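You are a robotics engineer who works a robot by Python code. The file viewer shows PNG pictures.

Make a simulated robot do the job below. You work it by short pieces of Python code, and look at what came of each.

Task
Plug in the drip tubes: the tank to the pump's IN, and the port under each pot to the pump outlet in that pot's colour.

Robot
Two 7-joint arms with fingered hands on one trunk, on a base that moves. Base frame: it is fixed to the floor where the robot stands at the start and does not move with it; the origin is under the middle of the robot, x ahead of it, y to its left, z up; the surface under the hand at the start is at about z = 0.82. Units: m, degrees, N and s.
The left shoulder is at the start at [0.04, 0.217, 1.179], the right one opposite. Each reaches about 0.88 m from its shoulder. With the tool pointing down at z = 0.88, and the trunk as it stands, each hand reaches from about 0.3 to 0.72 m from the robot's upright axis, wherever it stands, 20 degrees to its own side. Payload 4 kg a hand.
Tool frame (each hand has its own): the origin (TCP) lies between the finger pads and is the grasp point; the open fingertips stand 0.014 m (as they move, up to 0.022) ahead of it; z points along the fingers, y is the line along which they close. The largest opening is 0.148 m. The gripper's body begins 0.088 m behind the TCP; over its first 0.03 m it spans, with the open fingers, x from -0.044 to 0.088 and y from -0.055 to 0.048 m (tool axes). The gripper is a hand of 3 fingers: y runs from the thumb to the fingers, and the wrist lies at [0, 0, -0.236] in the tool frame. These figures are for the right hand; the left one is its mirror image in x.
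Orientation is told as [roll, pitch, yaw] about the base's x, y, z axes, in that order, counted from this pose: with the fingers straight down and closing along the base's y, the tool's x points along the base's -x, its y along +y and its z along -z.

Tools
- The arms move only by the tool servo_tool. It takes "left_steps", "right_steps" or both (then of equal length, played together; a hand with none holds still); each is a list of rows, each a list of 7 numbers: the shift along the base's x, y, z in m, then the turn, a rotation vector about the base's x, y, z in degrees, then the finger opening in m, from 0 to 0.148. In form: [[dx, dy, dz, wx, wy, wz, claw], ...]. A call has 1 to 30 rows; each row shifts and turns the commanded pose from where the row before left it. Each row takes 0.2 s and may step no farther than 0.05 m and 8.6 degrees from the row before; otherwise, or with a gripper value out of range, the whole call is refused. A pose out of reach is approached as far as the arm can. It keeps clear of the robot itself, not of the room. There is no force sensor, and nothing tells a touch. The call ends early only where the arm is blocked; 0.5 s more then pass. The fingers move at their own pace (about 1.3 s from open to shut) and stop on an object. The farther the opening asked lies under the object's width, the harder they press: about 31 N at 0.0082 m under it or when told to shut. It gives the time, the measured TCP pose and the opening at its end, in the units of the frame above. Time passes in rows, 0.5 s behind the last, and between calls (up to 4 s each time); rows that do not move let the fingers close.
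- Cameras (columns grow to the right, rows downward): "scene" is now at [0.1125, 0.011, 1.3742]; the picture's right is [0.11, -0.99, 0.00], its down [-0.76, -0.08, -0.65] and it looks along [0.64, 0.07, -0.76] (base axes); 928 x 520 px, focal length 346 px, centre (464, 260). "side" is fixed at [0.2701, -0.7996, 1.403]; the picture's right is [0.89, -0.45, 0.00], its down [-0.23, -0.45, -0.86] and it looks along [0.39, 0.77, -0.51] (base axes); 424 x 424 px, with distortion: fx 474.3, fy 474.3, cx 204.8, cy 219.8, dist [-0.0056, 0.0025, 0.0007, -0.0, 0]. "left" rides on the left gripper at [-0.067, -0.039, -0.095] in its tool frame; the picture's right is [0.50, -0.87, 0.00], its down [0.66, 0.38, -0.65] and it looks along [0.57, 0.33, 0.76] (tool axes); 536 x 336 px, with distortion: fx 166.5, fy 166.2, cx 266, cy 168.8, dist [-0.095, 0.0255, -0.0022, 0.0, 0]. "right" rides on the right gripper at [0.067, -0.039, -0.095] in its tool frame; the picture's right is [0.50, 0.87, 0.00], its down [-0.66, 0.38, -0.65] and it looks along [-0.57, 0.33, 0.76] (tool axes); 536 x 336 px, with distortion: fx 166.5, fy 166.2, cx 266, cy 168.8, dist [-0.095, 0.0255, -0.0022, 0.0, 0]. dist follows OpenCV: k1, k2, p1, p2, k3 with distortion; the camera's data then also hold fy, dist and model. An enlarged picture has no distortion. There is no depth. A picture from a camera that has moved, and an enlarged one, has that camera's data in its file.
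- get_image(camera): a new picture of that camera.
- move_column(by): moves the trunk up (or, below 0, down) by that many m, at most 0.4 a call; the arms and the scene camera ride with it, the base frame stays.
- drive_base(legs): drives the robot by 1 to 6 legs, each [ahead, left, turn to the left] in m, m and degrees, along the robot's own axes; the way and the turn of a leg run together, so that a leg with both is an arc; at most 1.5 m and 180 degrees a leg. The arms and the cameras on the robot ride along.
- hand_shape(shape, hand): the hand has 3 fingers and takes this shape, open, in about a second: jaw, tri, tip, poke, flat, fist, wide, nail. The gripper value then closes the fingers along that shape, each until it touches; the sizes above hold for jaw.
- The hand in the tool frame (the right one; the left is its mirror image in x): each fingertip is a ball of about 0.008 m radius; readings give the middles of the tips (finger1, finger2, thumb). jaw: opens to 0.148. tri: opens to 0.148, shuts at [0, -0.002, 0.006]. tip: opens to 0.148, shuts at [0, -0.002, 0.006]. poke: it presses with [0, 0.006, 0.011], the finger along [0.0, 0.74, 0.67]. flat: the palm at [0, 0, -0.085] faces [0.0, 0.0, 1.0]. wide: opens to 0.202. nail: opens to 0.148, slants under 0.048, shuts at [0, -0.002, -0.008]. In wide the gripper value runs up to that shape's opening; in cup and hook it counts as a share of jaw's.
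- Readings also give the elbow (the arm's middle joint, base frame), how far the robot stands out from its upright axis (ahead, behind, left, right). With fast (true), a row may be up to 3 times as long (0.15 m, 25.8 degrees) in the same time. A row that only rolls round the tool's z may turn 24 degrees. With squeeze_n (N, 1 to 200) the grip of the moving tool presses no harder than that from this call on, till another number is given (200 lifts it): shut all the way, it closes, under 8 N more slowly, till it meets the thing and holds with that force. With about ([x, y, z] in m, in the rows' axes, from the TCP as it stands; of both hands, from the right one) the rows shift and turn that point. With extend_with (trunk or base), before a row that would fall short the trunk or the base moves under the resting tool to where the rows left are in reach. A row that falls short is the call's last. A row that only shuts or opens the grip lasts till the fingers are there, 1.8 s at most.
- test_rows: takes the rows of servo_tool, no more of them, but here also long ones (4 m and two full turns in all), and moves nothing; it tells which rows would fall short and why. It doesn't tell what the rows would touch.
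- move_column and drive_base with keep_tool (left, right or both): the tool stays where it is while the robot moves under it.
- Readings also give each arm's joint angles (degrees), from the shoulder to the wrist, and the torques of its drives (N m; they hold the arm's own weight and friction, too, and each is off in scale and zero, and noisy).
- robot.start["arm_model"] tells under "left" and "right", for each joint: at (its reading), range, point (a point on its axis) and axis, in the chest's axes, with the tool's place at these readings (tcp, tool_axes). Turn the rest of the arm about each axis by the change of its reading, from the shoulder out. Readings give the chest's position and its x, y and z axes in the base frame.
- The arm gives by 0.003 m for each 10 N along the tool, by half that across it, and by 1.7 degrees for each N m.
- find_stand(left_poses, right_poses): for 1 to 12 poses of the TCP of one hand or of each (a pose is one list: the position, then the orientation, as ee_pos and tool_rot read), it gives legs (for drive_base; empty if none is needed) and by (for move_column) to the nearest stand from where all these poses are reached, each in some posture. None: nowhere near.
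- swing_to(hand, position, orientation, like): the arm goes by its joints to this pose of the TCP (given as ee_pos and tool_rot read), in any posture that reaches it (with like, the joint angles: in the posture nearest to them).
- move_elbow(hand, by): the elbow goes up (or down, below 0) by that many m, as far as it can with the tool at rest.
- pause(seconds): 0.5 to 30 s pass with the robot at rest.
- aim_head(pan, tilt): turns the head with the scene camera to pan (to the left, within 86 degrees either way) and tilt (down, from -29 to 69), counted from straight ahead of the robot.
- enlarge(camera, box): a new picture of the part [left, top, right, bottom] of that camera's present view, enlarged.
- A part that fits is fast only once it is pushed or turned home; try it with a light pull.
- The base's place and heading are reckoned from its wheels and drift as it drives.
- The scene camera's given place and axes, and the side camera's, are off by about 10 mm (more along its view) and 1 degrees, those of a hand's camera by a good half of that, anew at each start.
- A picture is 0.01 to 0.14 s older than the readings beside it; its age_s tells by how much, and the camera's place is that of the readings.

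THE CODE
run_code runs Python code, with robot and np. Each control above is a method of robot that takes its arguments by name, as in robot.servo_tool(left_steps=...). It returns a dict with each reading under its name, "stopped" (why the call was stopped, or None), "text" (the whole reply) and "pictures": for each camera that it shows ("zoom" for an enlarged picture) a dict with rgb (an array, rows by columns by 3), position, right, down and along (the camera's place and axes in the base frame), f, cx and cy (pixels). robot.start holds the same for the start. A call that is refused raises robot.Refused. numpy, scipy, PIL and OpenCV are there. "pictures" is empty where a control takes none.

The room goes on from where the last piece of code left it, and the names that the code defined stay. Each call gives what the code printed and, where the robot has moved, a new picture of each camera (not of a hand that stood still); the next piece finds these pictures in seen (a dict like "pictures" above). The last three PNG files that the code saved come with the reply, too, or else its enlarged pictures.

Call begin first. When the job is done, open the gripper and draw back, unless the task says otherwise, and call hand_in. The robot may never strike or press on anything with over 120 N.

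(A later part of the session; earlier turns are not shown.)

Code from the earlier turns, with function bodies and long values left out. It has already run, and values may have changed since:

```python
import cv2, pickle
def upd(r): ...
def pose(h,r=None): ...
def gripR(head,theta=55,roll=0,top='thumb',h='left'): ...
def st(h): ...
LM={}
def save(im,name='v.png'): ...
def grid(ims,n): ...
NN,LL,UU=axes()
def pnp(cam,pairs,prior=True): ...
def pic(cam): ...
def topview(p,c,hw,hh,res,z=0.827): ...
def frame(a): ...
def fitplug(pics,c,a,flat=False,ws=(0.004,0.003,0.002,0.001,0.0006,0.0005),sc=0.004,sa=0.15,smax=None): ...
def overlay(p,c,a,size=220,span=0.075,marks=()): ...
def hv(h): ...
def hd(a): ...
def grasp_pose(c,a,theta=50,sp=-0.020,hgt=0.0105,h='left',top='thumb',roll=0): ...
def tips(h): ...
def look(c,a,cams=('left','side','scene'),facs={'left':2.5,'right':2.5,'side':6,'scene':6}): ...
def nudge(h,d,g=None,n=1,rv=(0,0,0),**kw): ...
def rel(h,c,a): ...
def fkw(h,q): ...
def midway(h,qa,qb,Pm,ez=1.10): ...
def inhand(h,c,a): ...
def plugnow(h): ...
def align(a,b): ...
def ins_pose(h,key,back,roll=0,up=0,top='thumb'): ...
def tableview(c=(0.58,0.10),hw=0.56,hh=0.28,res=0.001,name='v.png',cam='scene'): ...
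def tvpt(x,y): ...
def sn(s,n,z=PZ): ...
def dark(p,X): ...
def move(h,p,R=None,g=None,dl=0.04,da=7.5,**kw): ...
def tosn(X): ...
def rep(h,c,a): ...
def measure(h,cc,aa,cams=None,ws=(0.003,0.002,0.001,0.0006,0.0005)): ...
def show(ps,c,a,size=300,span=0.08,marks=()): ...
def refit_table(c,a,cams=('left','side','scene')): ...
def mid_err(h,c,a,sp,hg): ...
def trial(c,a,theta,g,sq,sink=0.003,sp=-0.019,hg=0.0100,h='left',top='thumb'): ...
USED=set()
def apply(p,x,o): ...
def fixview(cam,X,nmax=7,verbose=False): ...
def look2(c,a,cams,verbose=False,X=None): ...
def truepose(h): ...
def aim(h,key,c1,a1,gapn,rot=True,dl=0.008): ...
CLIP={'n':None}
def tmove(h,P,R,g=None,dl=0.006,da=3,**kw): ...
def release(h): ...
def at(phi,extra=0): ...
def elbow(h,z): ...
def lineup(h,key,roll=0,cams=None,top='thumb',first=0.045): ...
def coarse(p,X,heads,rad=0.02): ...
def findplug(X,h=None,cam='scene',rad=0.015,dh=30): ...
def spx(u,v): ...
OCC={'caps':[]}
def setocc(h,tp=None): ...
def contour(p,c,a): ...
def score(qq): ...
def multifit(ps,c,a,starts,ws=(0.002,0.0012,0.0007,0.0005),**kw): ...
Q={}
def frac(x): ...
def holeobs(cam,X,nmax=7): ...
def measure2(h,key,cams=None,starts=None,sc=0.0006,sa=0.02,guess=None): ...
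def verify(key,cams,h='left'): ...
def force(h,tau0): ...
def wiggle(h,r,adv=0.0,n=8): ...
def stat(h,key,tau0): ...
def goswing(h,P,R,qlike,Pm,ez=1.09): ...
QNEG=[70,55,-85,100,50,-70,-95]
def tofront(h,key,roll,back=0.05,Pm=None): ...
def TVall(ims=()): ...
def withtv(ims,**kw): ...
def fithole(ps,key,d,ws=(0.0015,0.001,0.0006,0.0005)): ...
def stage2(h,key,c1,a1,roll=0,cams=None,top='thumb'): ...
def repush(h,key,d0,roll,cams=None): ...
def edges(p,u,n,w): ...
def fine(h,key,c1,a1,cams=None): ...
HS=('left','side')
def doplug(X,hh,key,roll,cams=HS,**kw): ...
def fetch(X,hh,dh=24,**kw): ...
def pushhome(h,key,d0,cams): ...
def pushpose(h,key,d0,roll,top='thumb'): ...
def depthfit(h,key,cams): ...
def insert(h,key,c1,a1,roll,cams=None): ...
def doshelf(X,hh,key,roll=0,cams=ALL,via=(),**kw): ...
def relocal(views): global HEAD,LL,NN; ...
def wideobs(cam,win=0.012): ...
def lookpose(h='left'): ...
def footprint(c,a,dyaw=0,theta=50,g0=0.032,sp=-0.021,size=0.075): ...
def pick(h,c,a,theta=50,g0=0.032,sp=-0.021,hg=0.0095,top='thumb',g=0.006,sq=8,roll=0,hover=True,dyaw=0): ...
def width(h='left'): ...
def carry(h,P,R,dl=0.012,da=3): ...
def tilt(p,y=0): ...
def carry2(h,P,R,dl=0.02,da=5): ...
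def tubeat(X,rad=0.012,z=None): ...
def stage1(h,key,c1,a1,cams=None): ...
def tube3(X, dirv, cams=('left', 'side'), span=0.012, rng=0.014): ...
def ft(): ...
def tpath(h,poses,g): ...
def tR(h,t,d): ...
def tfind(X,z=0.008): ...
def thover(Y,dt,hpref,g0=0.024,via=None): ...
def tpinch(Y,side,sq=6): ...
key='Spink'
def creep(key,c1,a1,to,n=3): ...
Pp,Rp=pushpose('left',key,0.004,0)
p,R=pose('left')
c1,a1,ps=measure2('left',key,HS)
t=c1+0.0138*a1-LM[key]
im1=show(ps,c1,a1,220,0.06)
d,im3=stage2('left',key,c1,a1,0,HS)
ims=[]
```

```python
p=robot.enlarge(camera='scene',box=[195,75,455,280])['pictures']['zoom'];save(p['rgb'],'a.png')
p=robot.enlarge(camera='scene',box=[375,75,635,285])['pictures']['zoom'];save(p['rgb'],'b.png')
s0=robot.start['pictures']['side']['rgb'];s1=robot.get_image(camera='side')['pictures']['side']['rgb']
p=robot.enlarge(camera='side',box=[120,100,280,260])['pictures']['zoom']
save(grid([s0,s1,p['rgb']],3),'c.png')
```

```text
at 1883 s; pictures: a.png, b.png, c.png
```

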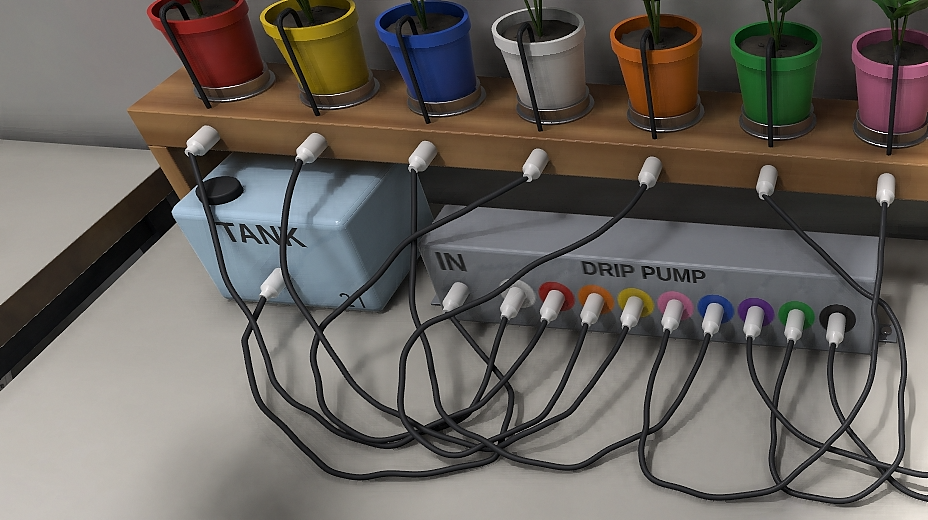

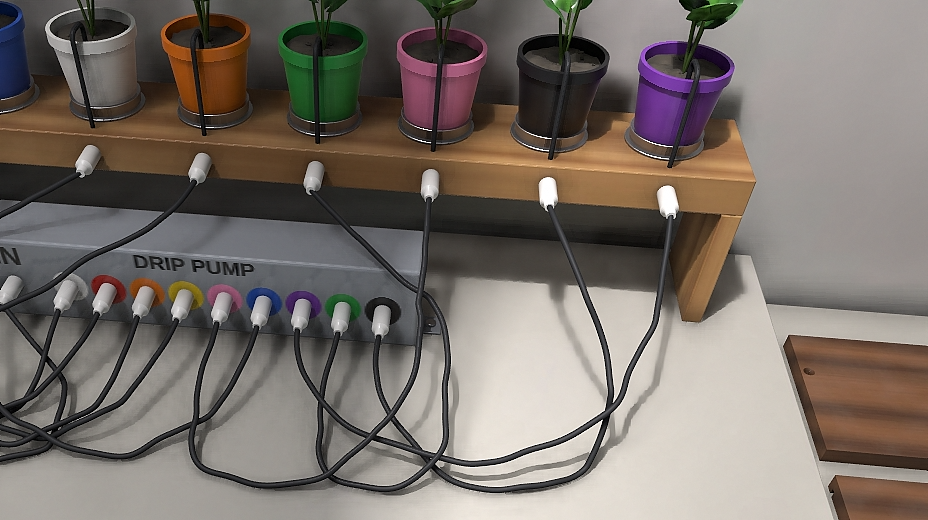

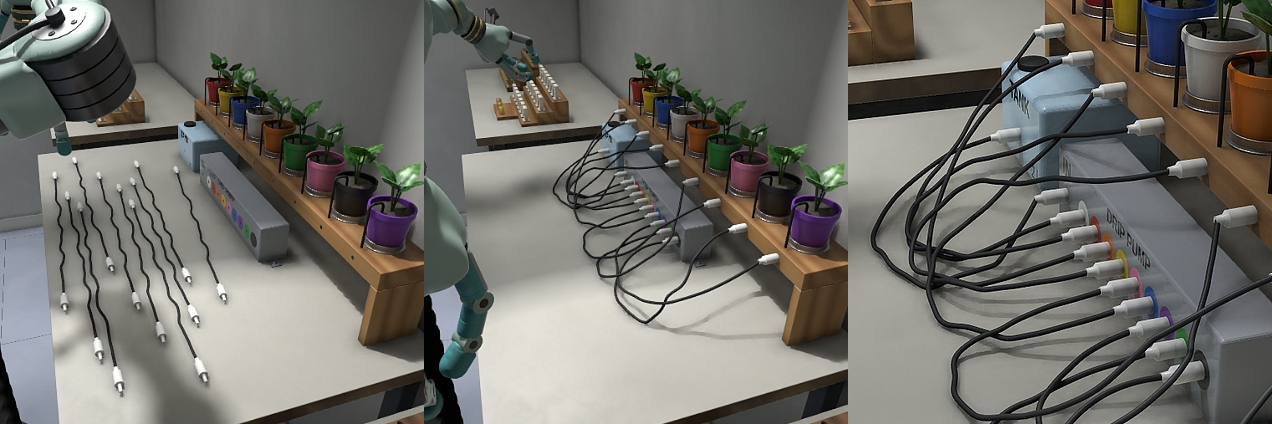

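```python
nudge('left',[0,0,0.03],g=0.08,n=2,squeeze_n=200);nudge('left',[0,0,0],n=3)
r=upd(robot.servo_tool(right_steps=[[0,0,0,0,0,0,0.08]]));print(r['stopped'])
upd(robot.pause(seconds=10));st('left');st('right')
OCC['caps']=[];out={}
for k in LM:
    c1,a1,qq,ps=depthfit(None,k,('side',));out[k]=round(float((c1-LM[k])@NN*1e3),1)
CLIP['n']=None;print(out)
save(robot.enlarge(camera='scene',box=[180,30,640,290])['pictures']['zoom']['rgb'],'a.png')
```

```text
None
left [0.5978, 0.4174, 1.1502] [-50.0, -15.1, 90.1] gap 0.0796 q [64.8, 81.4, -29.3, 112.1, 95.9, -105.7, -124.6] elb [0.2204, 0.5021, 1.1377] chest [0.0294, -0.0517, 1.142]
right [0.2483, -0.5309, 1.1384] [0.0, 0.2, -8.3] gap 0.0795 q [166.2, 78.4, -128.0, 114.0, -135.9, 164.4, 53.5] elb [0.0265, -0.6282, 1.2328] chest [0.0294, -0.0517, 1.142]
{'PIN': 0.6, 'Pwhite': 0.3, 'Pred': 0.4, 'Porange': 0.6, 'Pyellow': 0.6, 'Ppink': 0.6, 'Pblue': 0.2, 'Ppurple': 0.6, 'Pgreen': 0.3, 'Pblack': 0.0, 'Sred': 0.6, 'Syellow': 1.3, 'Sblue': 0.6, 'Swhite': 0.8, 'Sorange': 0.6, 'Sgreen': 0.3, 'Spink': 0.5, 'Sblack': 0.7, 'Spurple': 0.6, 'tank': 1.5}
at 1896 s; pictures: scene, right, left, side, a.png
```

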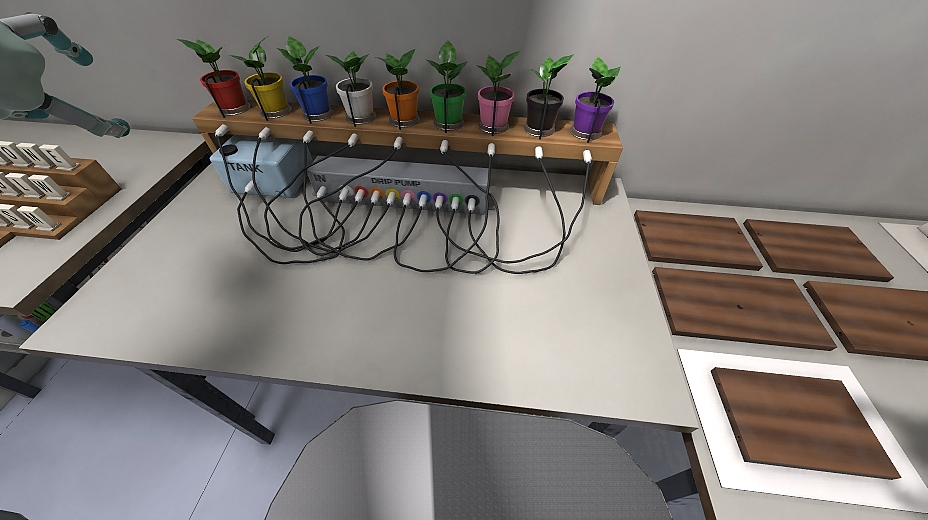

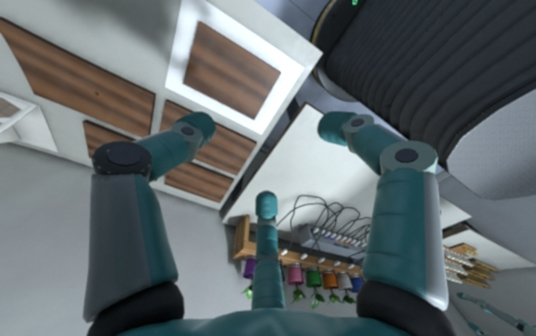

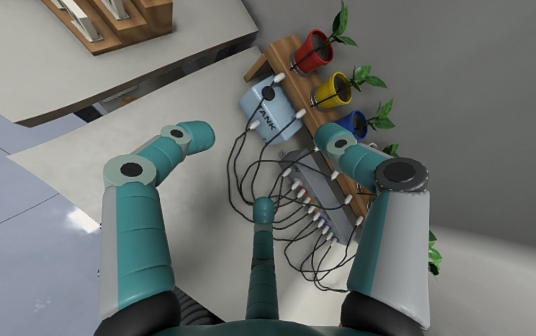

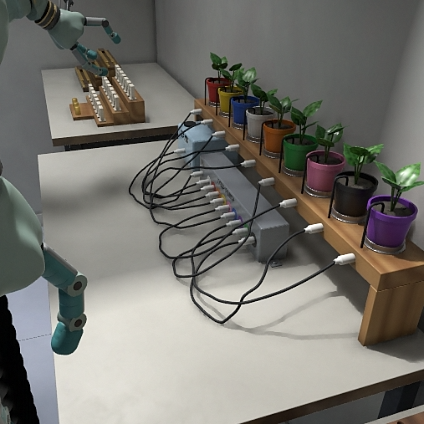

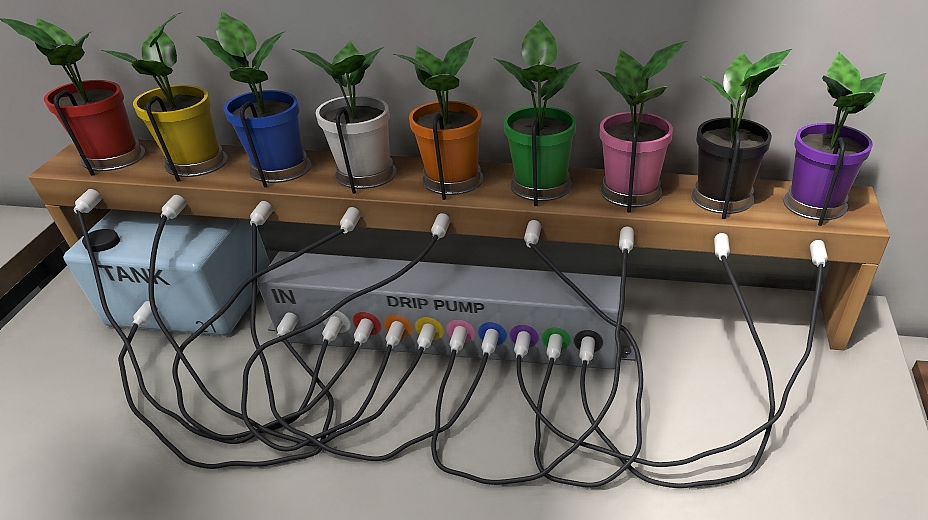

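Request:
hand_in()

```text
Handed in.
```

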